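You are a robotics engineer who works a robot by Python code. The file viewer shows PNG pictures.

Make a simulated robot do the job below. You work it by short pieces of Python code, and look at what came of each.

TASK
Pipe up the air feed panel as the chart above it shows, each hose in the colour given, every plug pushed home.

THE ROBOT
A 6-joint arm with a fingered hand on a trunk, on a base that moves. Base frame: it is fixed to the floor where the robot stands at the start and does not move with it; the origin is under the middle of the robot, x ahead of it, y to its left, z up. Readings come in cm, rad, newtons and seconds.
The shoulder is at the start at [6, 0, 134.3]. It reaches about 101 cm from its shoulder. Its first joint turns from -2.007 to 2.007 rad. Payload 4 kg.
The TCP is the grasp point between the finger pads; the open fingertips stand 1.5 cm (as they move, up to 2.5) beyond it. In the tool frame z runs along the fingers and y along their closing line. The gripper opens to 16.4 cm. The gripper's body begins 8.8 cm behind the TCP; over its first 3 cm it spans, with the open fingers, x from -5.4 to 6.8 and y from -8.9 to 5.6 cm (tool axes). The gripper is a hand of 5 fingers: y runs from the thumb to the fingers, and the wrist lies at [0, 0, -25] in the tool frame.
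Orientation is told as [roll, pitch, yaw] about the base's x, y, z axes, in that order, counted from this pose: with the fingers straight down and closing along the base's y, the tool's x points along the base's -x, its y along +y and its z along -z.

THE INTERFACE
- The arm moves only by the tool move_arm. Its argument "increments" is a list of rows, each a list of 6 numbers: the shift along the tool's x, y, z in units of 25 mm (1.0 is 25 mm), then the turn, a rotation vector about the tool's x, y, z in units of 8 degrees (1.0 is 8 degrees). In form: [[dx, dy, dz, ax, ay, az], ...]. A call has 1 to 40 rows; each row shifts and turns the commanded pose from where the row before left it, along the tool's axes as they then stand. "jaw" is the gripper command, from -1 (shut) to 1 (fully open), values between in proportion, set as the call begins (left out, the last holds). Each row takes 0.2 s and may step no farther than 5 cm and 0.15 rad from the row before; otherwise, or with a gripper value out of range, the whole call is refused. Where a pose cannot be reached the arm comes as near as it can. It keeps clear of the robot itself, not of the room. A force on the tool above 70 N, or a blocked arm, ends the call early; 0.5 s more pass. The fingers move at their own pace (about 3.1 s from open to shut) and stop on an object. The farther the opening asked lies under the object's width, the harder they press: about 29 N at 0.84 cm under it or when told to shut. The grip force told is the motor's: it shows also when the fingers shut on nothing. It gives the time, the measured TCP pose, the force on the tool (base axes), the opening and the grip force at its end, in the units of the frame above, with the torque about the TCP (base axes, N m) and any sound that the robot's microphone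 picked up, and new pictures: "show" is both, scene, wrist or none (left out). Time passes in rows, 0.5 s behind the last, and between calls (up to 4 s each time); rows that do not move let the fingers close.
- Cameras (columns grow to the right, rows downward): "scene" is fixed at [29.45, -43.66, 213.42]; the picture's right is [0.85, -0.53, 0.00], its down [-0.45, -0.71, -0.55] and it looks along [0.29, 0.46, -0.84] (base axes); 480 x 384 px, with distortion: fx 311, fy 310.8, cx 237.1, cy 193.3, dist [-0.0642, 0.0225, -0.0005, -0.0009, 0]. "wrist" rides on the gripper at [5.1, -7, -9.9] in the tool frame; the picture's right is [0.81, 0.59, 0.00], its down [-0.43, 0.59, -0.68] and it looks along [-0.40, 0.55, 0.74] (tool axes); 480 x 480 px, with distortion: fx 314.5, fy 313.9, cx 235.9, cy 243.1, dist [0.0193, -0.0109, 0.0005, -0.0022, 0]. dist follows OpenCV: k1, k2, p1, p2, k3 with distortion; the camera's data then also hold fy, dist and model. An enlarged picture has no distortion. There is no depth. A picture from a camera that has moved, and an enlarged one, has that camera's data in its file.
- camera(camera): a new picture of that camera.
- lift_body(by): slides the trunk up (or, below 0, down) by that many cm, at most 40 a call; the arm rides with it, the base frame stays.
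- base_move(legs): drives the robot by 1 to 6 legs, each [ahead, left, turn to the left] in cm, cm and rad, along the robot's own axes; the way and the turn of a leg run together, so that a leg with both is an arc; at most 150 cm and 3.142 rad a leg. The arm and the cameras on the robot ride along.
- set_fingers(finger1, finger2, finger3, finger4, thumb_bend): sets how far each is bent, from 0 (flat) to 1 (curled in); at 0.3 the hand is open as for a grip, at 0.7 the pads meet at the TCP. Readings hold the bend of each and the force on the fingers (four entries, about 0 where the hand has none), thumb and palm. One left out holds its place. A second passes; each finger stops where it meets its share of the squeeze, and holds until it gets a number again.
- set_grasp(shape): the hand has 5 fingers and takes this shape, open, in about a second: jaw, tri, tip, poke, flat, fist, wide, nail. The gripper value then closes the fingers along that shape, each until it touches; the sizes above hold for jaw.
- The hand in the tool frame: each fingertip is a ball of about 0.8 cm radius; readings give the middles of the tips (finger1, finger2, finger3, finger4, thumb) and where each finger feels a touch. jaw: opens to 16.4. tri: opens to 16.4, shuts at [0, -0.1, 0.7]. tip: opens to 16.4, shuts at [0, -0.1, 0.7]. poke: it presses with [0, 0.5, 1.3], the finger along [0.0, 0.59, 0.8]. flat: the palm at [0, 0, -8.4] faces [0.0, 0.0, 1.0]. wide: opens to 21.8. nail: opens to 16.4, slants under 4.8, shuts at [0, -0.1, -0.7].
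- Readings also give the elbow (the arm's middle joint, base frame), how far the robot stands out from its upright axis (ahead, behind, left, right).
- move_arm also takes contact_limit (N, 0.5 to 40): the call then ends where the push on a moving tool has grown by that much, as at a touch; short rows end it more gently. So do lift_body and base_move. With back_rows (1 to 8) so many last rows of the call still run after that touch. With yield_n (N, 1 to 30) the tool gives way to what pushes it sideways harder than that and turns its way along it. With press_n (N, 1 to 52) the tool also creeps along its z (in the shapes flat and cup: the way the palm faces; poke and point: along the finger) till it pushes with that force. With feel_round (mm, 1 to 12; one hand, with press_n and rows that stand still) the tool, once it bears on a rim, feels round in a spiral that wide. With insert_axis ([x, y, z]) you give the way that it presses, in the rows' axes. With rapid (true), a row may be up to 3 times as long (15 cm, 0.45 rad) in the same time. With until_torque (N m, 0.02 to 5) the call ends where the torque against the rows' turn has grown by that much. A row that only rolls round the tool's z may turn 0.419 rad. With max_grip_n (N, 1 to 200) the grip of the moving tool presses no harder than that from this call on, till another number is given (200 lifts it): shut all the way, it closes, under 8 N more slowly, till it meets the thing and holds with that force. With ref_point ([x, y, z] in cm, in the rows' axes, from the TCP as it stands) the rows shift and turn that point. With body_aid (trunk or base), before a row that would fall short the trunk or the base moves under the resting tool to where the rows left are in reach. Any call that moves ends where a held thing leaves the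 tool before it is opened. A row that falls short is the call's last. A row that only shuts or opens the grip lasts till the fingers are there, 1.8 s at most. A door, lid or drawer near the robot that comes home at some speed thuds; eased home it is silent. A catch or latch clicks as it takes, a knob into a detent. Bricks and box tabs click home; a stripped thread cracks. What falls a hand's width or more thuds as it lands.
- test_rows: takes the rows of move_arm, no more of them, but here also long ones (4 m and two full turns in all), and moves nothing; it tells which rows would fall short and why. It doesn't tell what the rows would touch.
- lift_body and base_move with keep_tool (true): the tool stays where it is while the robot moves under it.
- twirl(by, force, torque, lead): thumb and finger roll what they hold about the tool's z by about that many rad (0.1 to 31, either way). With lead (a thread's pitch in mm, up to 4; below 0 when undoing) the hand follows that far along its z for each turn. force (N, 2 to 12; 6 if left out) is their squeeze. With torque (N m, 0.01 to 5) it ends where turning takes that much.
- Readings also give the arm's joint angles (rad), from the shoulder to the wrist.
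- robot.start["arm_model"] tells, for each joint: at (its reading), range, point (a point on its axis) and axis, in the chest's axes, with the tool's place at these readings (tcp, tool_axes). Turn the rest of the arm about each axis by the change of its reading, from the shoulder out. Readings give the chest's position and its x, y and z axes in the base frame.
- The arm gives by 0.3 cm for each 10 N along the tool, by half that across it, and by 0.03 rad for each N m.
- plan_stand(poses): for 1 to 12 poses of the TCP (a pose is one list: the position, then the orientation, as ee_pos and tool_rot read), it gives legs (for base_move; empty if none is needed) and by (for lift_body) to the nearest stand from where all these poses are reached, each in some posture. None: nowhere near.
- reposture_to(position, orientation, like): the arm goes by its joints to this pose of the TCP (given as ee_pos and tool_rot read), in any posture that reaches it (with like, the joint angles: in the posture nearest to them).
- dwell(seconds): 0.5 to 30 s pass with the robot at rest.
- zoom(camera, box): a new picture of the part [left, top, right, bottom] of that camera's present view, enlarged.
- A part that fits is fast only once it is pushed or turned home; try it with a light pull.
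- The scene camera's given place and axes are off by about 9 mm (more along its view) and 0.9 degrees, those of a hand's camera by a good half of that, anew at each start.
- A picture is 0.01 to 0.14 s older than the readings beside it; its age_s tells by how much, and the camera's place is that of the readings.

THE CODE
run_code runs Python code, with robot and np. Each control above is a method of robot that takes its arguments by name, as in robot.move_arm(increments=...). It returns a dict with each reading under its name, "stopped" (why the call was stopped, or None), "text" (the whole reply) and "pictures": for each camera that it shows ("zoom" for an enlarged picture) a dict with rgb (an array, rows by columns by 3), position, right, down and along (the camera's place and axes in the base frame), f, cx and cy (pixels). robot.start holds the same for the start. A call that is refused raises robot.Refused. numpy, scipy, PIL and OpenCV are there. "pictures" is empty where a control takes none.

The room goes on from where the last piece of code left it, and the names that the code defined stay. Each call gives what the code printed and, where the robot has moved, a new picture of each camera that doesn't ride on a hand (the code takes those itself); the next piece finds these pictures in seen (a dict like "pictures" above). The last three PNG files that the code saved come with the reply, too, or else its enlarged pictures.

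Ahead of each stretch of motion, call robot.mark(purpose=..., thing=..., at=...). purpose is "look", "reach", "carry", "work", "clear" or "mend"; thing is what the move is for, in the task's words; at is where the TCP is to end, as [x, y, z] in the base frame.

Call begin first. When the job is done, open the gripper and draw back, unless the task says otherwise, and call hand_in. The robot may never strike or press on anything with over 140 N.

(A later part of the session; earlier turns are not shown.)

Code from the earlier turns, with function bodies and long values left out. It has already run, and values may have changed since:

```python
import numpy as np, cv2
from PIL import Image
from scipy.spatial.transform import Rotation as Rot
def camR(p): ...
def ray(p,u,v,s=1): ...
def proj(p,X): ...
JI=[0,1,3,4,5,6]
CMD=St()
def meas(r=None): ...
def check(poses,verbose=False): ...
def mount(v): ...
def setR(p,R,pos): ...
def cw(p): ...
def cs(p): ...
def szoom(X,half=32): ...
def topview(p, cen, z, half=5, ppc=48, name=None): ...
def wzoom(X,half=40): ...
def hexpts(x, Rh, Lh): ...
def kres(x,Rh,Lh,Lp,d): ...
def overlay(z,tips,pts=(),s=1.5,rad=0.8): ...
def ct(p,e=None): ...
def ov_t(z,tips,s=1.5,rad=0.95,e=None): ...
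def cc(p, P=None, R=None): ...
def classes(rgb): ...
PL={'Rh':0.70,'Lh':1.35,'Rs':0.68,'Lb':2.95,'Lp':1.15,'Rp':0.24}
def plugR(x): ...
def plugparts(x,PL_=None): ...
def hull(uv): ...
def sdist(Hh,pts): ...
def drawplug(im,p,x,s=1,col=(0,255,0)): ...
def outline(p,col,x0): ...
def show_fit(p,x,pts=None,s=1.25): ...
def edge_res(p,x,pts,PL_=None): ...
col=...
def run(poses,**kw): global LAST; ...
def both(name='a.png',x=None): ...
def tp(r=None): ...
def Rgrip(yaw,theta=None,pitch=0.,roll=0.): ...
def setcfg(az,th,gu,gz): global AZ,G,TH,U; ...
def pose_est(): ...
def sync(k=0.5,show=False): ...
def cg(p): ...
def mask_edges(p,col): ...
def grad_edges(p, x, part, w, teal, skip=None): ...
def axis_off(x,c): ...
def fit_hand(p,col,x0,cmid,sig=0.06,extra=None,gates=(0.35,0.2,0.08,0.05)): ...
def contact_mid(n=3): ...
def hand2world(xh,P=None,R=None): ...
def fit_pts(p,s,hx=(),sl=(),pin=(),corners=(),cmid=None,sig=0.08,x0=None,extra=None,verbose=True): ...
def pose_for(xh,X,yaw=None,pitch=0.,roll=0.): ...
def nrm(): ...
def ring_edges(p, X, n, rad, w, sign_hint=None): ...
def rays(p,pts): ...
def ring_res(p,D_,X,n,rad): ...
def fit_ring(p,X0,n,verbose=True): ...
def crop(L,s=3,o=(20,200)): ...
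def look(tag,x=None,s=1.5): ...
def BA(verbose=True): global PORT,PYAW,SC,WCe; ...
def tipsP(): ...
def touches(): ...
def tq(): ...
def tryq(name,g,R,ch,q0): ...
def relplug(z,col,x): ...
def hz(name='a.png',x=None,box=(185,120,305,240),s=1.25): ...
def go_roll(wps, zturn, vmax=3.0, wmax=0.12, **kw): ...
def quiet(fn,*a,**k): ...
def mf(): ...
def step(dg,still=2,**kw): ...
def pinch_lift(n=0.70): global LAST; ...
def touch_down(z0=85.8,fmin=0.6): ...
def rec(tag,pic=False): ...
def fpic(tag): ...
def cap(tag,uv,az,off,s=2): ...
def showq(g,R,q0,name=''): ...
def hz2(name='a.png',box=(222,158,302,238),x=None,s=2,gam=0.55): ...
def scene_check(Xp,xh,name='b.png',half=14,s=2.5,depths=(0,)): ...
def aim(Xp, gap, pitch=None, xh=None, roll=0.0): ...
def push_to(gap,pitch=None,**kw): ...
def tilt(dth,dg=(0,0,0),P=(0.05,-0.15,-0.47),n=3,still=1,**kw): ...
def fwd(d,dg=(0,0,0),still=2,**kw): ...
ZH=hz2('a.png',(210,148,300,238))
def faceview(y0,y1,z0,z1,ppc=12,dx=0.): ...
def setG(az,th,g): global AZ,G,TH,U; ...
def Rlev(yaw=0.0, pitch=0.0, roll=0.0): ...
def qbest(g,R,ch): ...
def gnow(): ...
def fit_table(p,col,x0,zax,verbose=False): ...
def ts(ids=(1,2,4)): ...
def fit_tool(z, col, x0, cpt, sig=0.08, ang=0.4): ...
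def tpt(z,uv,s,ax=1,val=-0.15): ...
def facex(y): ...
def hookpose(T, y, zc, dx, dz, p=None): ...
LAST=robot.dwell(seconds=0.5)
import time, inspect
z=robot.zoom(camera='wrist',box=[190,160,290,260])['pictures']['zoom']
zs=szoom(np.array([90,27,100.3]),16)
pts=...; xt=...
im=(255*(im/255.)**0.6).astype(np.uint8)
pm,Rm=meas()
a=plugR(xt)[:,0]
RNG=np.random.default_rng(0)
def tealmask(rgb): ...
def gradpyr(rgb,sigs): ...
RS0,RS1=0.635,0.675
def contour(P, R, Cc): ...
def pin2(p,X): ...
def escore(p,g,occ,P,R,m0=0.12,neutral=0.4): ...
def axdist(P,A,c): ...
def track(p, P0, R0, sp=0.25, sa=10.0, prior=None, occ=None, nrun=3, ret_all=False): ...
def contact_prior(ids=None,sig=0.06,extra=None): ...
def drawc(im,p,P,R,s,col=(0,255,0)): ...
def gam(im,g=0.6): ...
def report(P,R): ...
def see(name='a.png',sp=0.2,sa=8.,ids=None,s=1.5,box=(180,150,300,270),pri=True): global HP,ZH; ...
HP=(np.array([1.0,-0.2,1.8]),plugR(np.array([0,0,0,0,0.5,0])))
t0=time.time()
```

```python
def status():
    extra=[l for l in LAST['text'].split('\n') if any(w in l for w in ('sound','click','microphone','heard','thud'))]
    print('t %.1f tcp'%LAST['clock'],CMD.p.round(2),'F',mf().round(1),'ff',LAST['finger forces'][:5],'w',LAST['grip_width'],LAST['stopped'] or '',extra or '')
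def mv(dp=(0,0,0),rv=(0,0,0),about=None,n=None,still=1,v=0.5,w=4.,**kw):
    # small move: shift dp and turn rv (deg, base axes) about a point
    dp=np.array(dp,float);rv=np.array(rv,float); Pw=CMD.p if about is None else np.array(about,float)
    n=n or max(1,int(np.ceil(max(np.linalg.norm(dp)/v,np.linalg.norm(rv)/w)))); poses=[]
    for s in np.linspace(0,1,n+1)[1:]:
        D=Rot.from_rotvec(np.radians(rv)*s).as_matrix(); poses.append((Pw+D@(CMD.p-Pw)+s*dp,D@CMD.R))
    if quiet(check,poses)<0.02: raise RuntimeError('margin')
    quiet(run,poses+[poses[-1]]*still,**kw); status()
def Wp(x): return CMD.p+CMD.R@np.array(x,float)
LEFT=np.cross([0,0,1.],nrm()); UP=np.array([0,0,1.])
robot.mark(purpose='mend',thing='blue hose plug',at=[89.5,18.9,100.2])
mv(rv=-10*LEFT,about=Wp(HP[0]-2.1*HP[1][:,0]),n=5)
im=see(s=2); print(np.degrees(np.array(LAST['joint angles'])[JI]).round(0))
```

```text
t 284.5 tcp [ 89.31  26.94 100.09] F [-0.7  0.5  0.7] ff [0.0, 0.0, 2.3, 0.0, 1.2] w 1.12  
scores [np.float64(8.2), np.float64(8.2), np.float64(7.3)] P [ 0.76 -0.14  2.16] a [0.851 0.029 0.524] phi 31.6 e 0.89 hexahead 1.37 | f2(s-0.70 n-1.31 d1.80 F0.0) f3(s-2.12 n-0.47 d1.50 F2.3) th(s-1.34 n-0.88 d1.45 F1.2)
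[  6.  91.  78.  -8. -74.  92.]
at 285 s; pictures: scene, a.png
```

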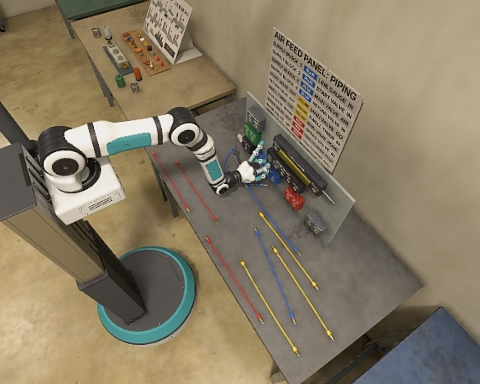

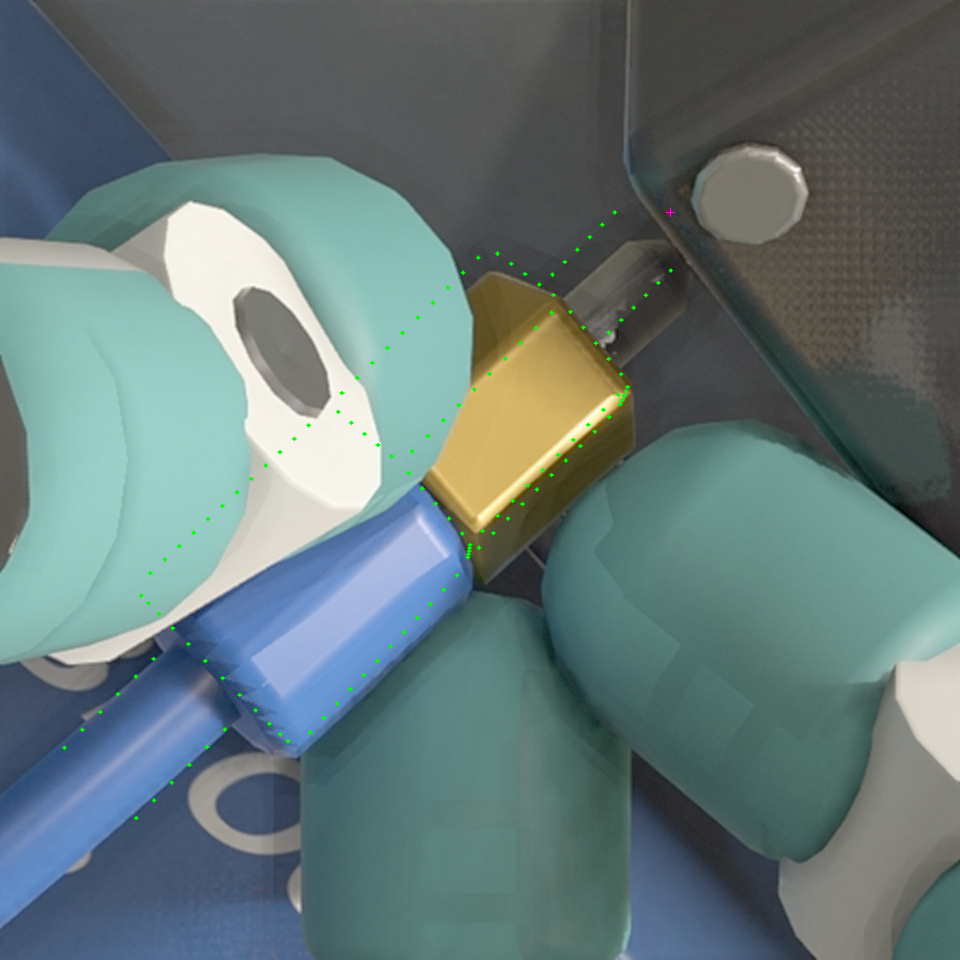

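```python
COL='blue'
def colmaps(rgb,col):
    f=cv2.GaussianBlur(rgb,(0,0),1.0); h=cv2.cvtColor(f,cv2.COLOR_RGB2HSV).astype(np.float32); H_,S_=h[...,0],h[...,1]
    br=((H_>12)&(H_<36))*np.clip((S_-55)/50,0,1)
    if col=='blue': ho=((H_>100)&(H_<125))*np.clip((S_-50)/50,0,1)
    elif col=='red': ho=((H_<9)|(H_>170))*np.clip((S_-55)/50,0,1)
    else: ho=br
    return br.astype(np.float32),ho.astype(np.float32)
def contour(P,R,Cc):
    # sample points, tangents, outward vectors, weights (edges), weights (brass outline), weights (sleeve outline)
    n=len(P); c=np.einsum('nji,nj->ni',R,Cc-P); D=np.hypot(c[:,1],c[:,2]); al=np.arctan2(c[:,2],c[:,1]); L=[[] for _ in range(6)]; ex=np.array([1.,0,0]); behind=(c[:,0]<0)[:,None]
    def add(x,t,o,w,wb=0.,wh=0.):
        for l,v in zip(L[:3],(x,t,o)): l.append(np.broadcast_to(v,x.shape))
        for l,v in zip(L[3:],(w,wb,wh)): l.append(np.broadcast_to(v,x.shape[:2]))
    def cyl(ss,rr,w,wh):
        for sg in (1,-1):
            an=al[:,None]+sg*np.arccos(np.clip(rr[None]/D[:,None],0,1)); x=np.stack([np.broadcast_to(ss,an.shape),rr*np.cos(an),rr*np.sin(an)],-1); add(x,ex,x*[0,1,1],w,0.,wh)
    cyl(np.linspace(-2.8,-1.5,8),np.linspace(RS1,RS0,8),1.5,1.5); cyl(np.linspace(-3.9,-3.3,3),np.full(3,.3),.6,.6)
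    ss=np.linspace(0.1,0.7,5); cyl(ss,np.full(5,PL['Rp']),1.4*(~behind|(ss[None]>0.4*(-c[:,0]/D)[:,None])),0.)
    an=al[:,None]+np.array([-1.3,-1.05,-.8,.8,1.05,1.3])[None]+np.where(c[:,0]>-2.97,0,np.pi)[:,None]
    add(np.stack([np.full(an.shape,-2.93),.65*np.cos(an),.65*np.sin(an)],-1),np.stack([0*an,-np.sin(an),np.cos(an)],-1),-ex,1.2,0.,1.2)
    a6=np.radians(np.arange(7)*60); V=np.stack([0*a6,np.cos(a6),np.sin(a6)],1)*(PL['Rh']-.005); fa=a6[:6]+np.pi/6
    ff=(c[:,1,None]*np.cos(fa)+c[:,2,None]*np.sin(fa))>0.6
    for j in range(6):
        sil=(ff[:,j]^ff[:,j-1])[:,None]; both=(ff[:,j]&ff[:,j-1])[:,None]; f1=ff[:,j,None]
        add(np.broadcast_to(V[j]+np.linspace(-1.22,-.13,6)[:,None]*ex,(n,6,3)),ex,V[j],sil*1.7+both*.5,sil*1.7)
        E=V[j]+np.linspace(.2,.8,3)[:,None]*(V[j+1]-V[j]); t=V[j+1]-V[j]; fr=np.where(behind,f1,~f1)*1.7
        add(np.broadcast_to(E-.01*ex,(n,3,3)),t,ex,fr+(~behind&f1)*.5,fr)
        add(np.broadcast_to(E-1.35*ex,(n,3,3)),t,-ex,f1*1.3,f1*(1.3 if COL!='yellow' else 0))
    X,Tn,O,W,Wb,Wh=[np.concatenate(l,1) for l in L]; Rt_=R.transpose(0,2,1)
    return P[:,None]+X@Rt_,Tn@Rt_,O@Rt_,W,Wb,Wh
def escore(p,g,occ,P,R,we):
    X,Tn,O,W,Wb,Wh=contour(P,R,np.array(p['position'])); uv=pin2(p,X); t=pin2(p,X+.01*Tn)-uv; t/=np.linalg.norm(t,axis=-1,keepdims=True)+1e-12
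    nn=np.stack([-t[...,1],t[...,0]],-1); nn*=np.sign(((pin2(p,X+.01*O)-uv)*nn).sum(-1))[...,None]
    u=uv[...,0].astype(np.float32);v=uv[...,1].astype(np.float32); rm=lambda im,b=0:cv2.remap(im,u,v,cv2.INTER_LINEAR,borderValue=b)
    gm=rm(g[2]); sb=np.clip(-(gm[...,0]*nn[...,0]+gm[...,1]*nn[...,1]),-.3,1); sh=np.clip(-(gm[...,2]*nn[...,0]+gm[...,3]*nn[...,1]),-.3,1); o=1-rm(occ,1)
    s=((Wb*sb+0.6*Wh*sh)*o).sum(1)*(1-0.6*we)
    if we:
        gx,gy=rm(g[0]),rm(g[1]); gn=np.linalg.norm(gx*nn[...,0,None]+gy*nn[...,1,None],axis=-1);gt_=np.linalg.norm(gx*t[...,0,None]+gy*t[...,1,None],axis=-1)
        m=np.maximum(gn-gt_,0); s=s+we*(W*o*(m/(m+.1)-.1)).sum(1)
    return s
def track(p,P0,R0,sp=0.25,sa=10.,prior=None,occ=None,nrun=3,ret_all=False):
    ppc=p['f']/((P0-p['position'])@p['along']); sg=[max(1.,k*ppc) for k in (0.14,0.07,0.035,0.015)]; gp_=gradpyr(p['rgb'],sg); cm_=colmaps(p['rgb'],COL)
    for i,s in enumerate(sg):
        bs=[cv2.GaussianBlur(m,(0,0),s) for m in cm_]; gp_[i]=gp_[i]+(np.stack([cv2.Sobel(b,cv2.CV_32F,a_,1-a_,ksize=3)/8*s*2.5 for b in bs for a_ in (1,0)],-1),)
    if occ is None: occ=cv2.erode(tealmask(p['rgb']).astype(np.uint8),np.ones((7,7),np.uint8)).astype(np.float32)
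    res=[]
    for run_ in range(nrun):
        mu=np.r_[np.zeros(3),np.radians(20)*run_,0,0]; Cv=np.diag(np.r_[[sp]*3,np.radians([10,sa,sa])]**2)
        def pose(y):
            R=R0@Rot.from_rotvec(y[:,3:]*[0,1,1]).as_matrix()@Rot.from_rotvec(y[:,3:]*[1,0,0]).as_matrix()
            return P0-1.4*R0[:,0]+y[:,:3]+1.4*R[:,:,0],R
        for it in range(24):
            k=min(3,it//6)
            if it in (6,12,18): Cv=Cv+np.diag(np.r_[[0.12/k]*3,np.radians([10,4,4])/k]**2)*.5
            y=RNG.multivariate_normal(mu,Cv,500 if it<2 else 220); P,R=pose(y)
            s=escore(p,gp_[k],occ,P,R,(0,0,.6,1)[k])-0.5*((y[:,:3]/sp/2)**2).sum(1)-0.5*((y[:,4:]/np.radians(sa)/2)**2).sum(1)
            if prior: s=s-prior(P,R)
            el=y[np.argsort(-s)[:22]]; wv=np.linspace(1,.2,22);wv/=wv.sum(); d=el-mu; Cv=0.3*Cv+0.7*(d.T*wv)@d+1e-8*np.eye(6); mu=wv@el
        P,R=pose(mu[None]); res.append((float(s.max()),P[0],R[0]))
    res.sort(key=lambda r:-r[0]); return res if ret_all else res[0]
def drawc(im,p,P,R,s,col=(0,255,0)):
    X,Tn,O,W,_,_=contour(P[None],R[None],np.array(p['position'])); uv=(pin2(p,X[0][W[0]>0])+.5)*s-.5
    for u,v in uv: cv2.circle(im,(int(u*8),int(v*8)),int(8*max(s,1.3)),col,-1,cv2.LINE_AA,3)
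    u,v=(pin2(p,P+R[:,0]*1.0)+.5)*s-.5; cv2.drawMarker(im,(int(u),int(v)),(255,0,255),0,8,1); return im
t0=time.time(); see(s=1.5); print(time.time()-t0)
```

```text
scores [37.1, 37.0, 37.0] P [0.74 0.02 2.1 ] a [0.816 0.107 0.568] phi 34.6 e 0.77 hexahead 1.38 | f2(s-0.64 n-1.23 d1.67 F0.0) f3(s-1.99 n-0.32 d1.46 F2.3) th(s-1.44 n-0.77 d1.43 F1.2)
3.582669973373413
at 285 s; pictures: a.png
```

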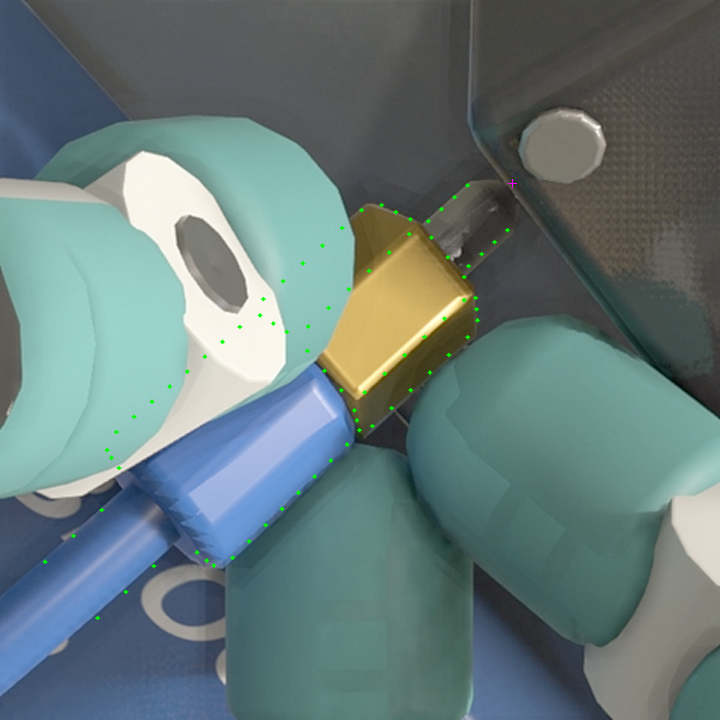

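```python
mv(-2.0*LEFT,v=0.5); see(name=None)
if min(LAST['finger forces'][2],LAST['finger forces'][4])>0.2:
    mv(-4.6*LEFT,v=0.8); im=see()
w=robot.camera(camera='wrist')['pictures']['wrist']; Image.fromarray(gam(cv2.resize(w['rgb'],None,fx=2,fy=2,interpolation=cv2.INTER_CUBIC),.7)).save('w.png')
```

```text
t 286.0 tcp [ 89.33  24.94 100.09] F [-1.1  1.1  4.5] ff [0.1, 0.0, 4.2, 0.1, 2.0] w 1.02  
scores [30.5, 30.4, 30.0] P [0.74 0.03 2.14] a [0.814 0.143 0.562] phi 34.2 e 0.78 hexahead 1.44 | f2(s-0.62 n-1.26 d1.71 F0.0) f3(s-1.99 n-0.38 d1.35 F4.2) th(s-1.58 n-0.74 d1.40 F2.0)
t 289.4 tcp [ 89.39  20.34 100.09] F [-0.8  1.7  4.1] ff [0.0, 0.0, 5.0, 0.0, 1.6] w 1.14  
scores [21.1, 20.9, 20.9] P [ 0.64 -0.09  2.2 ] a [0.815 0.072 0.575] phi 35.1 e 0.88 hexahead 1.45 | f2(s-0.65 n-1.36 d1.83 F0.0) f3(s-2.02 n-0.47 d1.35 F5.0) th(s-1.56 n-0.85 d1.44 F1.6)
at 292 s; pictures: scene, a.png, w.png
```

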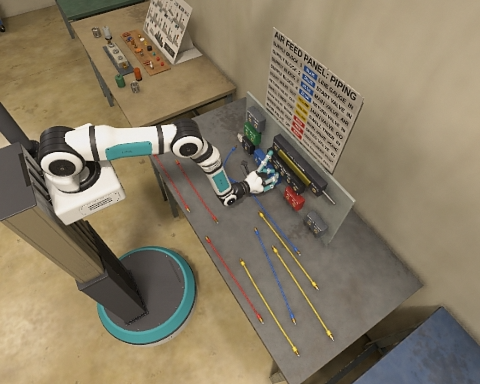

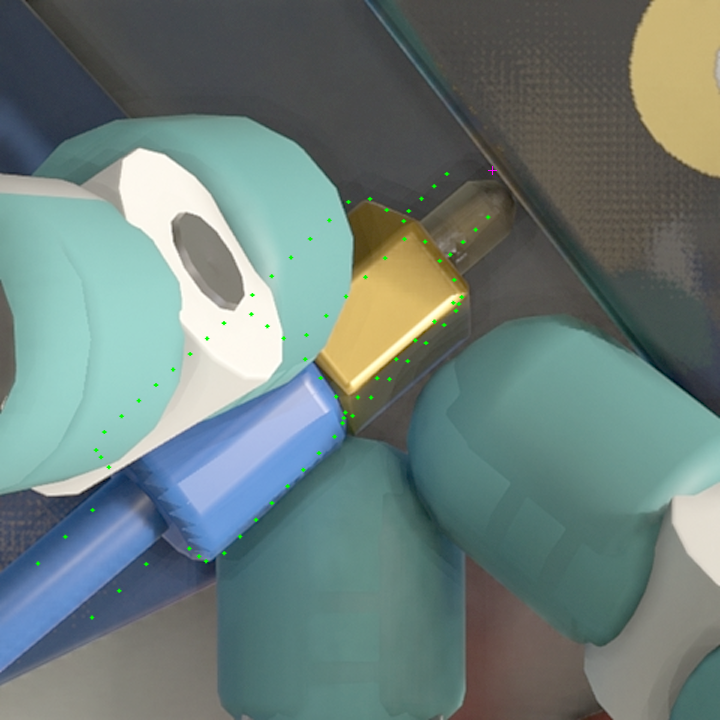

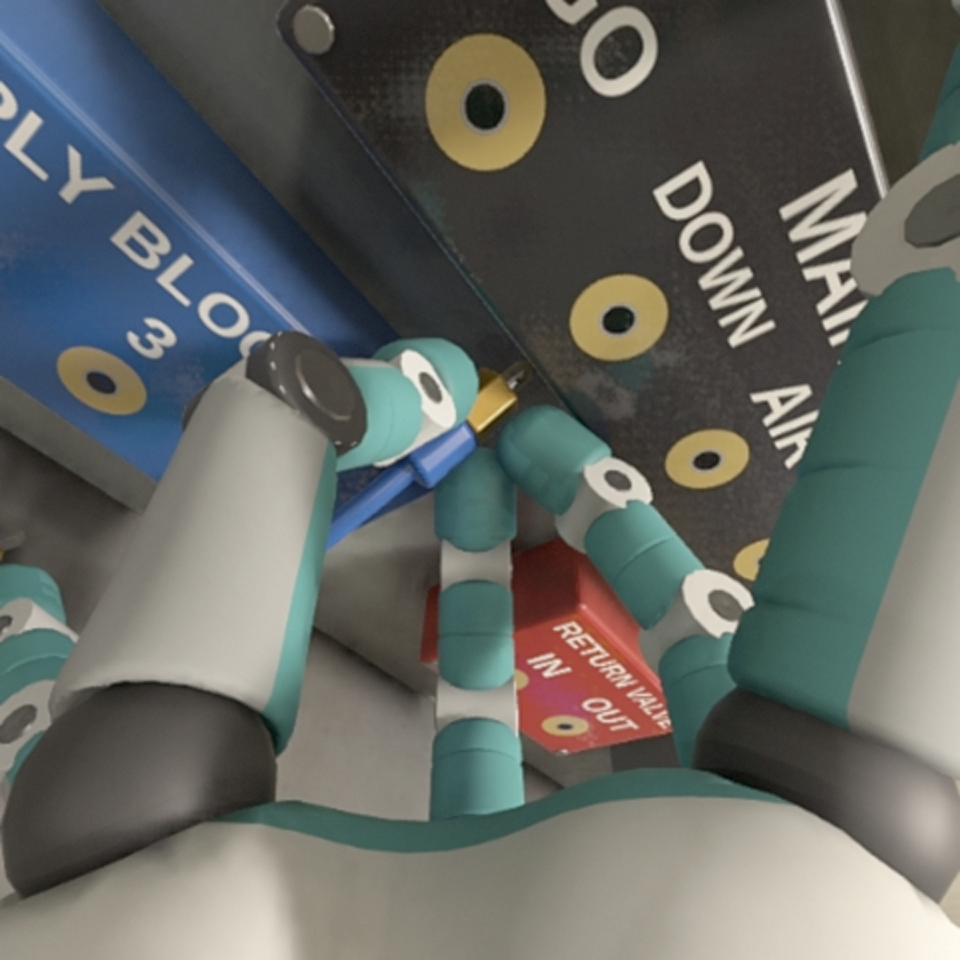

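```python
def colmaps(rgb,col):
    f=cv2.GaussianBlur(rgb,(0,0),1.0); h=cv2.cvtColor(f,cv2.COLOR_RGB2HSV).astype(np.float32); H_,S_=h[...,0],h[...,1]
    br=((H_>10)&(H_<40))*np.clip((S_-40)/50,0,1)
    if col=='blue': ho=((H_>100)&(H_<125))*np.clip((S_-50)/50,0,1)
    elif col=='red': ho=((H_<9)|(H_>170))*np.clip((S_-55)/50,0,1)
    else: ho=br
    return br.astype(np.float32),ho.astype(np.float32)
def track(p,P0,R0,sp=0.25,sa=10.,prior=None,occ=None,nrun=3,ret_all=False):
    ppc=p['f']/((P0-p['position'])@p['along']); sg=[max(1.,k*ppc) for k in (0.14,0.07,0.035,0.015)]; gp_=gradpyr(p['rgb'],sg); cm_=colmaps(p['rgb'],COL)
    for i,s in enumerate(sg):
        bs=[cv2.GaussianBlur(m,(0,0),s) for m in cm_]; gp_[i]=gp_[i]+(np.stack([cv2.Sobel(b,cv2.CV_32F,a_,1-a_,ksize=3)/8*s*2.5 for b in bs for a_ in (1,0)],-1),)
    if occ is None: occ=cv2.erode(tealmask(p['rgb']).astype(np.uint8),np.ones((7,7),np.uint8)).astype(np.float32)
    def pose(y):
        R=R0@Rot.from_rotvec(y[:,3:]*[0,1,1]).as_matrix()@Rot.from_rotvec(y[:,3:]*[1,0,0]).as_matrix()
        return P0-1.4*R0[:,0]+y[:,:3]+1.4*R[:,:,0],R
    def cem(mu,sd,k,we,n,first=220):
        Cv=np.diag(np.array(sd)**2)
        for it in range(n):
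            y=RNG.multivariate_normal(mu,Cv,first if it==0 else 220); y[0]=mu; P,R=pose(y)
            s=escore(p,gp_[k],occ,P,R,we)-0.5*((y[:,:3]/sp/2)**2).sum(1)-0.5*((y[:,4:]/np.radians(sa)/2)**2).sum(1)
            if prior: s=s-prior(P,R)
            el=y[np.argsort(-s)[:20]]; wv=np.linspace(1,.1,20);wv/=wv.sum(); d=el-mu; Cv=0.3*Cv+0.7*(d.T*wv)@d+1e-8*np.eye(6); mu=wv@el
        return mu,float(s.max())
    sdv=lambda a,r,b:np.r_[[a]*3,np.radians([r,b,b])]
    m1,_=cem(np.zeros(6),sdv(sp,20,sa),0,0,6,700); m1,_=cem(m1,sdv(.1,15,4),1,0.3,5); cand=[]
    for base in (m1,np.zeros(6)):
        for dr in (0,20,-20):
            cand.append(cem(base+np.r_[0,0,0,np.radians(dr),0,0],sdv(.09,6,3.5),2,1.,7,500))
    cand.sort(key=lambda c:-c[1]); res=[]
    for mu,_ in cand[:3]:
        mu,s=cem(mu,sdv(.035,3,1.5),3,1.,9); P,R=pose(mu[None]); res.append((s,P[0],R[0]))
    res.sort(key=lambda r:-r[0]); return res if ret_all else res[0]
t0=time.time(); see(s=1.5); print(time.time()-t0)
W_=cw(w)
def onface(p,u,v,s=1,dx=0.):
    o,d=ray(p,u,v,s); X0=np.array([facex(20),20,100])+dx*nrm(); return o+d*((X0-o)@nrm())/(d@nrm())
for nm,uv in (('right edge',(330,562)),('right edge',(430,499)),('top bevel',(0,22)),('top bevel',(265,325)),('main bottom',(300,62)),('main bottom',(520,355))): print(nm,onface(W_,*uv,2))
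for nm in ('GO','DOWN','S3'):
    p_,zz_=wzoom(PORT[nm],40); X_,_=fit_ring(cw(zz_),PORT[nm],nrm(),False); print(nm,X_-PORT[nm])
print(meas()[0],CMD.p)
```

```text
scores [30.3, 30.3, 30.1] P [ 0.76 -0.08  2.02] a [0.828 0.116 0.549] phi 33.3 e 0.72 hexahead 1.42 | f2(s-0.56 n-1.17 d1.70 F0.0) f3(s-1.95 n-0.32 d1.38 F5.0) th(s-1.59 n-0.69 d1.30 F1.6)
4.448745489120483
right edge [90.417 18.607 93.249]
right edge [90.41  19.168 97.571]
top bevel [90.268 30.931 98.728]
top bevel [90.338 25.168 98.   ]
main bottom [ 90.305  27.933 102.094]
main bottom [ 90.38   21.633 102.004]
GO [0.107 0.079 0.021]
DOWN [0.039 0.098 0.047]
S3 [0.029 0.043 0.069]
[ 89.29  20.46 100.03] [ 89.387  20.338 100.091]
at 292 s; pictures: a.png
```

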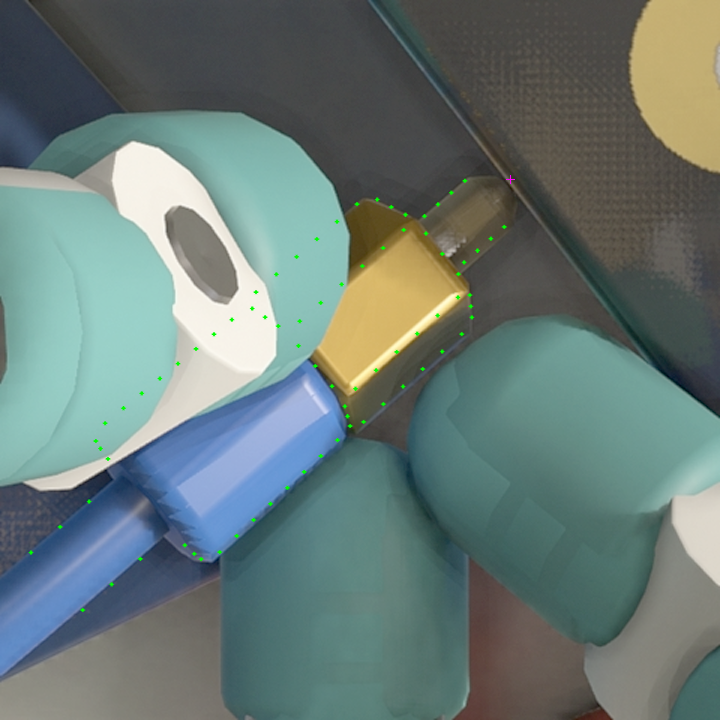

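```python
def rectface(p,y0,y1,z0,z1,ppc=50,dx=0.,g=.6):
    ys=np.arange(y1,y0,-1/ppc); zz=np.arange(z1,z0,-1/ppc); Y,Z=np.meshgrid(ys,zz); X=90.4-0.012*(Y-20)+dx
    uv=proj(p,np.stack([X,Y,Z],-1).reshape(-1,3)).astype(np.float32).reshape(Y.shape+(2,)); im=gam(cv2.remap(p['rgb'],uv[...,0],uv[...,1],cv2.INTER_CUBIC),g); st=1 if ppc>=25 else 5
    for y in range(int(np.ceil(y0/st))*st,int(y1)+1,st):
        u=int((y1-y)*ppc); cv2.line(im,(u,0),(u,8),(255,0,0),1); cv2.putText(im,str(y),(u-8,20),0,0.4,(255,0,0),1)
        for z_ in range(int(np.ceil(z0/st))*st,int(z1)+1,st): cv2.circle(im,(u,int((z1-z_)*ppc)),1,(255,0,0),-1)
    for z_ in range(int(np.ceil(z0/st))*st,int(z1)+1,st):
        v=int((z1-z_)*ppc); cv2.line(im,(0,v),(8,v),(255,0,0),1); cv2.putText(im,str(z_),(10,v+4),0,0.4,(255,0,0),1)
    return im
zz_=cw(robot.zoom(camera='wrist',box=[20,40,300,320])['pictures']['zoom'])
Image.fromarray(rectface(zz_,15,30,91,105,60)).save('a.png'); print(LAST['touch'],LAST['fingertips'])
```

```text
[None, None, [-1.38, 1.1, 1.03], None, [-0.37, -0.8, 1.01]] [[11.37, -3.66, -1.12], [0.82, 1.08, 0.66], [-0.81, 1.02, 0.6], [-11.31, -3.66, -1.06], [-0.07, -1.36, 0.65]]
at 292 s; pictures: a.png
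```

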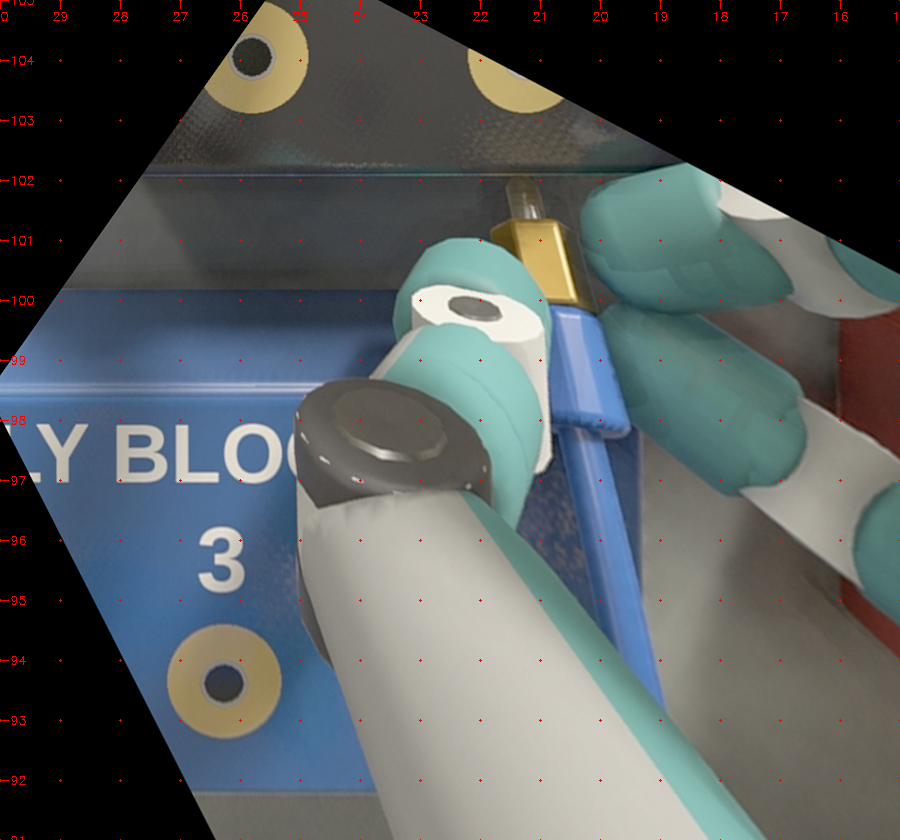

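```python
mv(-1.05*LEFT,v=0.4); see(name=None)
ims=[]
for i in range(2):
    mv([0.19,0,-0.16],n=1,still=1); ims.append(see(name=None,s=1))
Image.fromarray(np.hstack(ims)).save('a.png'); print(meas()[0])
```

```text
t 293.5 tcp [ 89.4   19.29 100.09] F [-0.7  0.6  0.1] ff [0.0, 0.1, 0.5, 0.0, 0.8] w 1.14  
scores [28.6, 28.6, 28.6] P [0.74 0.06 1.94] a [0.831 0.117 0.544] phi 32.9 e 0.67 hexahead 1.36 | f2(s-0.51 n-1.11 d1.56 F0.1) f3(s-1.96 n-0.11 d1.43 F0.5) th(s-1.49 n-0.74 d1.40 F0.8)
t 294.8 tcp [89.59 19.29 99.93] F [-2.4 -0.7  1.4] ff [0.0, 0.0, 1.7, 0.0, 1.7] w 1.13  
scores [31.9, 31.9, 31.9] P [ 0.75 -0.04  2.01] a [0.79  0.088 0.607] phi 37.3 e 0.60 hexahead 1.41 | f2(s-0.67 n-1.11 d1.62 F0.0) f3(s-1.94 n-0.22 d1.36 F1.7) th(s-1.51 n-0.54 d1.42 F1.7)
t 295.8 tcp [89.78 19.29 99.77] F [-1.5 -0.2  1.5] ff [0.0, 0.5, 2.1, 0.0, 2.1] w 1.14  
scores [31.6, 31.1, 31.0] P [ 0.86 -0.13  1.69] a [0.749 0.099 0.655] phi 40.9 e 0.19 hexahead 1.31 | f2(s-0.58 n-0.75 d1.48 F0.5) f3(s-1.80 n0.28 d1.41 F2.1) th(s-1.42 n-0.15 d1.22 F2.1)
[89.6  19.3  99.79]
at 296 s; pictures: scene, a.png
```

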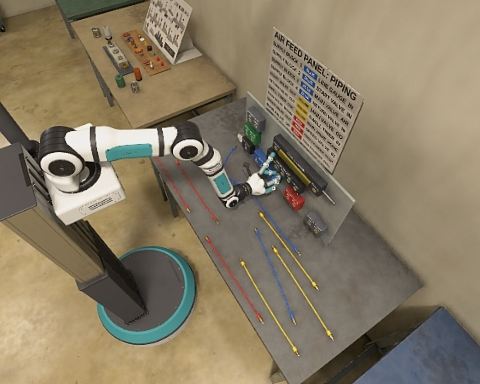

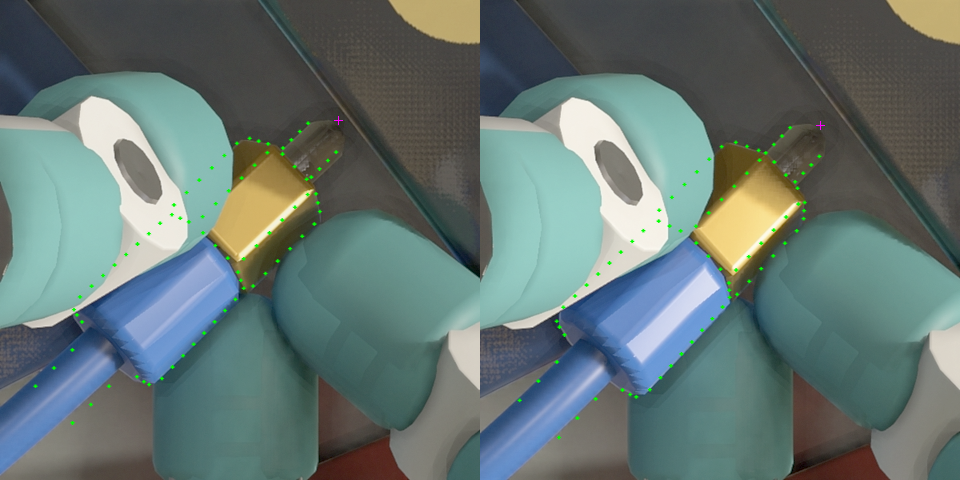

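```python
def contact_prior(ids=None,sig=0.07,extra=None):
    Tt=np.array(LAST['fingertips']); F=LAST['finger forces']; ids=[i for i in range(5) if F[i]>0.3] if ids is None else ids; tt=LAST.get('touch') or [None]*5
    def f(P,R):
        e=0; A=R[:,:,0]
        for i in range(5):
            d,s=axdist(P,A,Tt[i]); d0=1.46-0.008*F[i]
            e=e+(np.minimum(d-(d0-.05),0)/sig)**2*((s<0)&(s>-2.97))
            if i in ids:
                e=e+np.log1p(((d-d0)/sig)**2)
                if tt[i] is not None:
                    u=np.array(tt[i])-Tt[i]; L=np.linalg.norm(u)
                    if 0.68<L<0.9:
                        v=(P+s[:,None]*A-Tt[i])/d[:,None]; e=e+1.5*np.log1p((np.linalg.norm(v-u/L,axis=1)/0.12)**2)
        return e
    return f
def tdirs():
    Tt=np.array(LAST['fingertips']); tt=LAST.get('touch') or [None]*5
    print('   ',' | '.join('%s %s>%s'%(nm,Tt[i],None if tt[i] is None else (np.array(tt[i])-Tt[i]).round(2)) for i,nm in enumerate(('f1','f2','f3','f4','th')) if tt[i] is not None or np.linalg.norm(Tt[i][:2])<4))
tdirs(); ims=[see(name=None,s=1)]
mv([0.19,0,-0.16],n=1,still=1); tdirs(); ims.append(see(name=None,s=1))
Image.fromarray(np.hstack(ims)).save('a.png'); print(meas()[0])
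```

```text
f2 [0.82 1.08 0.66]>[-0.31 -0.44  0.45] | f3 [-0.78  1.06  0.63]>[ 0.12 -0.55  0.07] | th [-0.02 -1.48  0.73]>[-0.12  0.7  -0.2 ]
scores [23.1, 23.1, 23.1] P [ 0.72 -0.01  1.88] a [0.704 0.121 0.7  ] phi 44.4 e 0.34 hexahead 1.37 | f2(s-0.66 n-0.94 d1.50 F0.5) f3(s-1.81 n0.17 d1.31 F2.1) th(s-1.51 n-0.29 d1.33 F2.1)
t 296.3 tcp [89.97 19.29 99.61] F [-1.7 -0.4  1.5] ff [0.0, 0.8, 1.4, 0.0, 1.8] w 1.16  
    f2 [0.82 1.08 0.66]>[-0.27 -0.51  0.32] | f3 [-0.78  1.06  0.63]>[ 0.21 -0.53 -0.13] | th [-0.02 -1.48  0.73]>[ 0.    0.8  -0.15]
scores [28.3, 28.3, 28.2] P [ 0.76 -0.05  1.81] a [0.641 0.099 0.761] phi 49.6 e 0.14 hexahead 1.35 | f2(s-0.72 n-0.78 d1.44 F0.8) f3(s-1.77 n0.42 d1.36 F1.4) th(s-1.46 n-0.09 d1.29 F1.8)
[89.94 19.3  99.64]
at 296 s; pictures: scene, a.png
```

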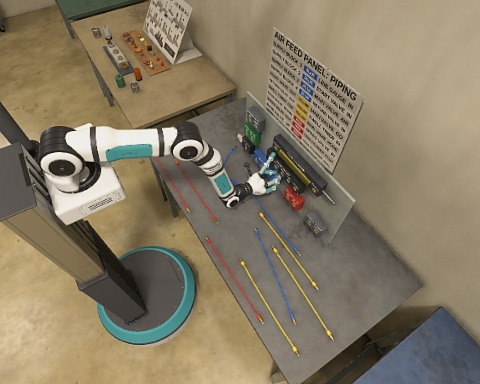

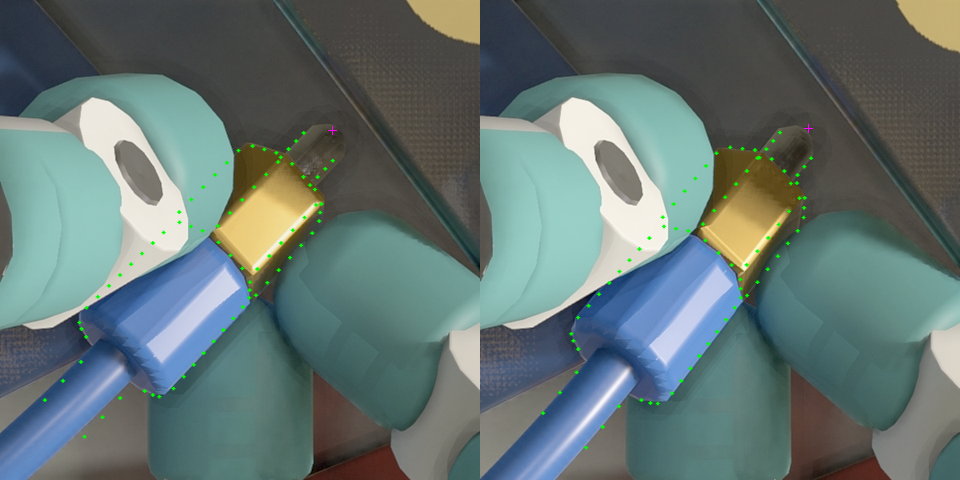

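```python
mv([0.22,0,-0.03],n=1,still=1); tdirs(); ims=[see(name=None,s=1)]
mv([-0.5,0,0.45],n=2,still=0); mv([-0.95,0,0.2],n=2,still=1); tdirs(); ims.append(see(name=None,s=1))
print('pin end',Wp(HP[0]+HP[1][:,0]),'hex',Wp(HP[0]),LAST['fingertips'])
Image.fromarray(np.hstack(ims)).save('a.png'); print(meas()[0])
```

```text
t 297.7 tcp [90.19 19.29 99.58] F [-0.5 -0.8  0.9] ff [0.0, 1.3, 1.5, 0.1, 1.4] w 1.12  
    f2 [0.82 1.08 0.66]>[-0.27 -0.54  0.35] | f3 [-0.81  1.04  0.67]>[ 0.12 -0.61 -0.09] | th [-0.02 -1.48  0.73]>[ 0.01  0.88 -0.21]
scores [29.2, 29.2, 29.2] P [ 0.69 -0.05  1.79] a [0.549 0.076 0.832] phi 56.3 e 0.02 hexahead 1.31 | f2(s-0.79 n-0.73 d1.40 F1.3) f3(s-1.68 n0.63 d1.37 F1.5) th(s-1.38 n0.01 d1.33 F1.4)
t 298.6 tcp [ 89.69  19.29 100.03] F [-0.1 -0.8 -0.1] ff [0.0, 1.3, 1.3, 0.0, 1.7] w 1.19  
t 299.3 tcp [ 88.74  19.29 100.23] F [-0.5 -0.8 -0.3] ff [0.0, 1.4, 1.2, 0.1, 1.8] w 1.1  
    f2 [0.82 1.08 0.66]>[-0.37 -0.46  0.34] | f3 [-0.79  1.09  0.75]>[ 0.29 -0.61 -0.22] | th [-0.02 -1.48  0.73]>[ 0.08  0.83 -0.11]
scores [27.9, 27.9, 27.9] P [ 0.67 -0.06  1.82] a [0.552 0.081 0.83 ] phi 56.1 e 0.05 hexahead 1.29 | f2(s-0.78 n-0.77 d1.43 F1.4) f3(s-1.60 n0.62 d1.43 F1.2) th(s-1.40 n-0.03 d1.31 F1.8)
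pin end [ 91.484  19.301 101.214] hex [ 90.608  19.371 100.736] [[11.37, -3.66, -1.12], [0.82, 1.08, 0.66], [-0.79, 1.09, 0.75], [-11.31, -3.66, -1.06], [-0.02, -1.48, 0.73]]
[ 88.8   19.45 100.17]
at 299 s; pictures: scene, a.png
```

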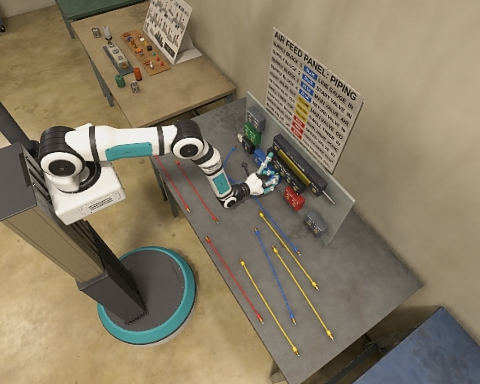

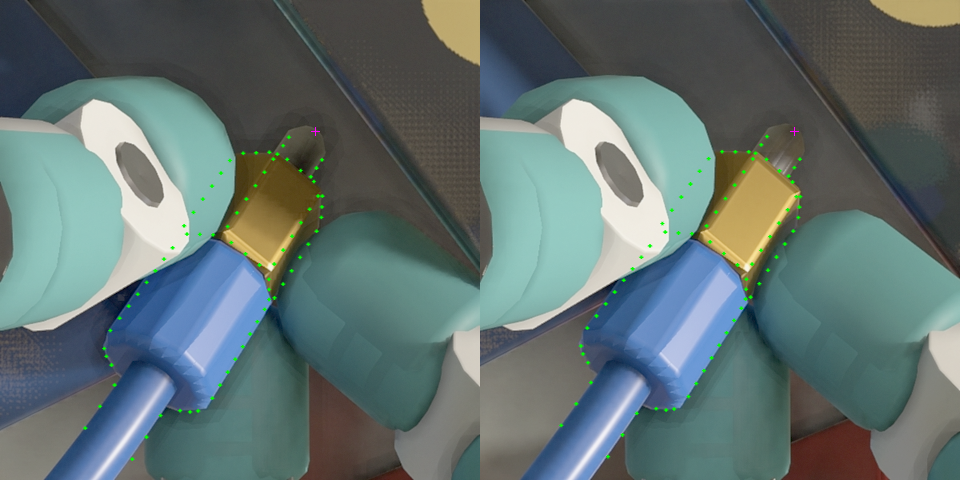

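```python
mv([-0.45,0,0.3],n=2,still=2,jaw=-0.92,max_grip_n=3); tdirs(); print(LAST['fingertips'][0],LAST['fingertips'][3],LAST['gripper_force']); ims=[see(name=None,s=1)]
for i in range(2):
    mv([0,0,0.45],n=2,still=1); tdirs(); ims.append(see(name=None,s=1))
print('pin end',Wp(HP[0]+HP[1][:,0]),'hex',Wp(HP[0]))
Image.fromarray(np.hstack(ims)).save('a.png'); print(meas()[0])
```

```text
t 300.7 tcp [ 88.29  19.29 100.53] F [-0.4  0.   0.2] ff [0.1, 1.9, 1.7, 0.0, 2.7] w 1.28  
    f2 [0.83 1.03 0.61]>[-0.34 -0.41  0.35] | f3 [-0.88  1.05  0.55]>[ 0.34 -0.59 -0.07] | th [ 0.06 -1.39  0.58]>[-0.06  0.7   0.05]
[10.05, -3.26, -0.19] [-10.21, -3.26, -0.19] 3.1
scores [27.7, 27.7, 22.8] P [ 0.64 -0.07  1.81] a [0.555 0.068 0.829] phi 56.0 e 0.16 hexahead 1.37 | f2(s-0.81 n-0.82 d1.42 F1.9) f3(s-1.81 n0.57 d1.37 F1.7) th(s-1.43 n-0.20 d1.24 F2.7)
t 301.4 tcp [ 88.29  19.29 100.98] F [-1.3  0.1 -1. ] ff [0.0, 1.5, 1.8, 0.0, 2.8] w 1.28  
    f2 [0.83 1.03 0.61]>[-0.46 -0.46  0.19] | f3 [-0.88  1.05  0.55]>[ 0.39 -0.5  -0.02] | th [ 0.06 -1.39  0.58]>[-0.11  0.7   0.06]
scores [27.6, 27.4, 27.3] P [ 0.63 -0.08  1.83] a [0.568 0.042 0.822] phi 55.3 e 0.20 hexahead 1.38 | f2(s-0.85 n-0.86 d1.43 F1.5) f3(s-1.87 n0.52 d1.31 F1.8) th(s-1.41 n-0.24 d1.28 F2.8)
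t 302.1 tcp [ 88.29  19.29 101.43] F [ 0.   0.6 -2.2] ff [0.0, 0.9, 1.9, 0.0, 2.0] w 1.29  
    f2 [0.69 1.03 0.67]>[-0.45 -0.58  0.06] | f3 [-0.88  1.05  0.55]>[ 0.31 -0.58  0.09] | th [ 0.07 -1.31  0.63]>[-0.15  0.6  -0.07]
scores [19.5, 19.5, 19.4] P [ 0.21 -0.08  2.01] a [0.362 0.027 0.932] phi 68.7 e 0.30 hexahead 1.38 | f2(s-1.05 n-0.93 d1.47 F0.9) f3(s-1.73 n0.49 d1.27 F1.9) th(s-1.37 n-0.37 d1.25 F2.0)
pin end [ 91.273  19.376 101.745] hex [ 90.313  19.391 101.465]
[ 88.22  19.46 101.43]
at 302 s; pictures: scene, a.png
```

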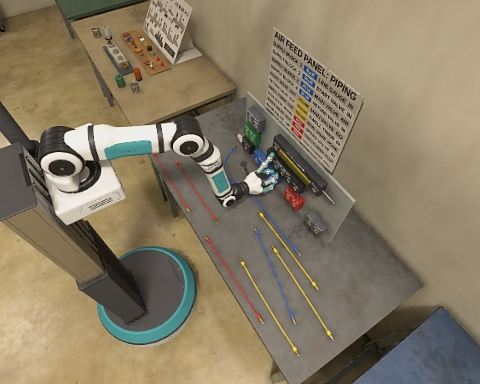

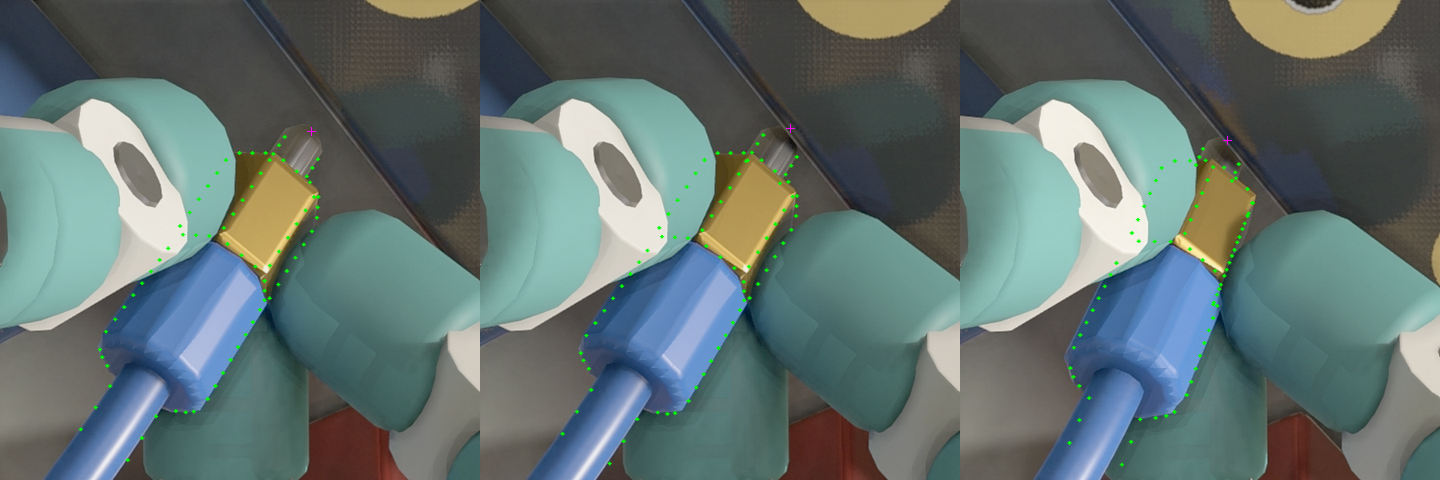

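```python
ims=[]
for i in range(2):
    mv([0,0,0.3],n=1,still=1); tdirs(); HP=(HP[0]+[-.28,0,.08],Rot.from_rotvec([0,-.12,0]).as_matrix()@HP[1]); ims.append(see(name=None,s=1.5))
    if LAST['finger forces'][1]<0.4: break
print('pin end',Wp(HP[0]+HP[1][:,0]),'hex',Wp(HP[0]))
Image.fromarray(np.hstack(ims)).save('a.png'); print(meas()[0])
```

```text
t 306.6 tcp [ 88.29  19.29 101.73] F [ 0.2 -0.1 -0.8] ff [0.0, 0.6, 2.3, 0.0, 2.1] w 1.29  
    f2 [0.7  0.96 0.56]>[-0.5  -0.5   0.25] | f3 [-0.89  1.14  0.5 ]>[ 0.21 -0.7   0.2 ] | th [ 0.07 -1.31  0.63]>[-0.26  0.65 -0.04]
scores [22.6, 22.6, 22.4] P [ 0.06 -0.04  2.05] a [0.323 0.059 0.945] phi 70.8 e 0.41 hexahead 1.42 | f2(s-1.14 n-1.09 d1.53 F0.6) f3(s-1.70 n0.40 d1.34 F2.3) th(s-1.41 n-0.47 d1.28 F2.1)
t 309.1 tcp [ 88.29  19.29 102.03] F [ 0.1  0.1 -0.4] ff [0.0, 0.0, 2.4, 0.0, 1.7] w 1.25  
    f2 [0.68 0.77 0.57]>None | f3 [-0.91  1.1   0.71]>[ 0.25 -0.61 -0.09] | th [ 0.07 -1.31  0.63]>[-0.2   0.73 -0.01]
scores [24.1, 24.0, 24.0] P [-0.18 -0.06  2.04] a [0.264 0.071 0.962] phi 74.1 e 0.52 hexahead 1.32 | f2(s-1.13 n-1.22 d1.52 F0.0) f3(s-1.39 n0.35 d1.31 F2.4) th(s-1.38 n-0.61 d1.31 F1.7)
pin end [ 91.291  19.31  101.856] hex [ 90.309  19.368 101.676]
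[ 88.45  19.42 101.92]
at 309 s; pictures: scene, a.png
```

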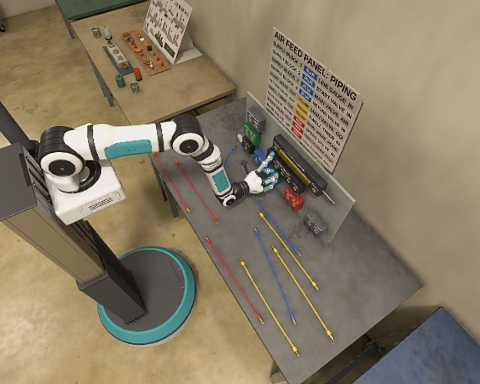

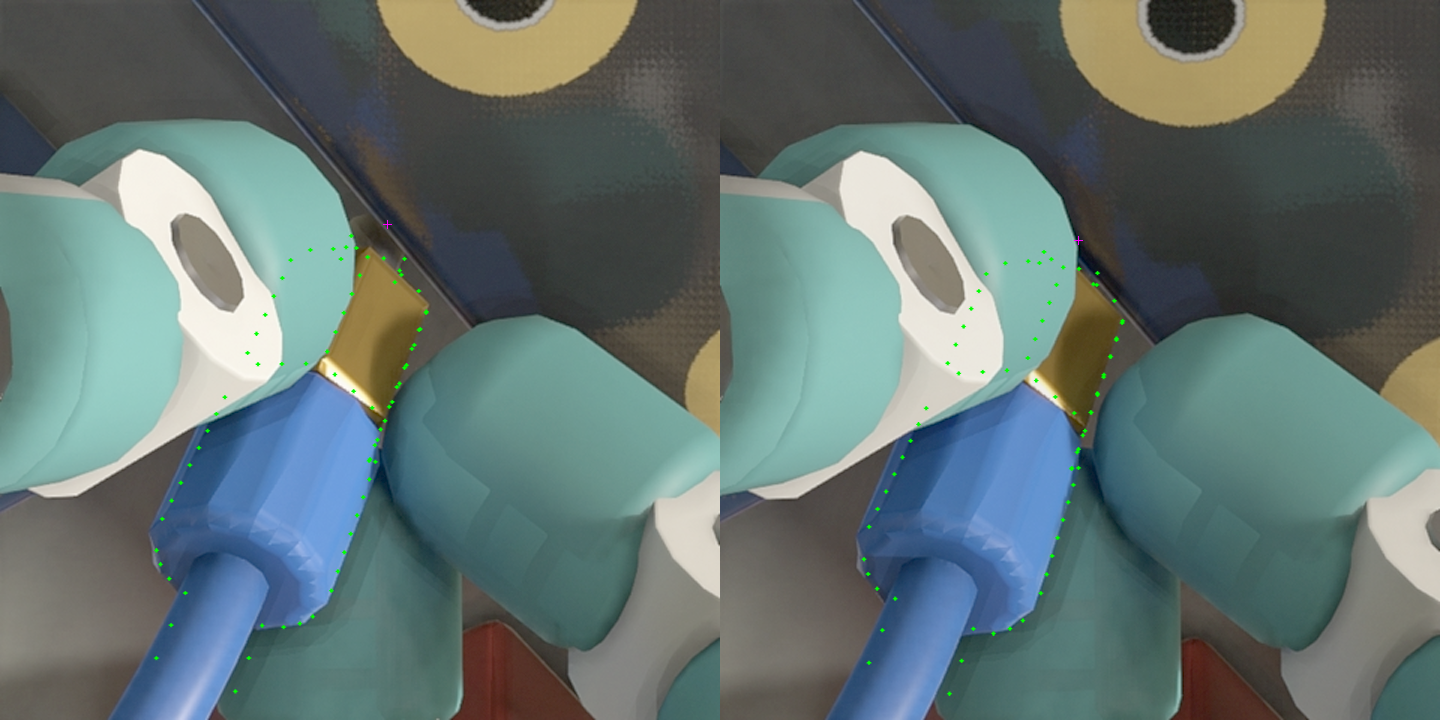

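```python
mv([-0.4,0,-0.35],n=2,still=0); mv([-4.5,0,0],v=1.0); tdirs(); ims=[see(name=None,s=1)]
def fing(**kw):
    global LAST
    LAST=robot.set_fingers(**kw); print('t',LAST['clock'],'bend',LAST['bend'],'ff',LAST['finger forces'],'gf',LAST['gripper_force'],LAST['stopped'] or ''); print('   ',LAST['fingertips'])
fing(finger1=0.55,finger4=0.55); tdirs(); ims.append(see(name=None,s=1))
Image.fromarray(np.hstack(ims)).save('a.png')
w=robot.camera(camera='wrist')['pictures']['wrist']; Image.fromarray(gam(cv2.resize(w['rgb'],None,fx=2,fy=2,interpolation=cv2.INTER_CUBIC),.7)).save('w.png')
```

```text
t 313.8 tcp [ 87.89  19.29 101.68] F [ 0.4 -0.1  0.2] ff [0.0, 0.0, 2.3, 0.1, 2.0] w 1.24  
Traceback (most recent call last):
  File "code159", line 1, in <module>
    mv([-0.4,0,-0.35],n=2,still=0); mv([-4.5,0,0],v=1.0); tdirs(); ims=[see(name=None,s=1)]
                                    ~~^^^^^^^^^^^^^^^^^^
  File "code149", line 10, in mv
    if quiet(check,poses)<0.02: raise RuntimeError('margin')
                                ^^^^^^^^^^^^^^^^^^^^^^^^^^^^
RuntimeError: margin
at 314 s; pictures: scene
```

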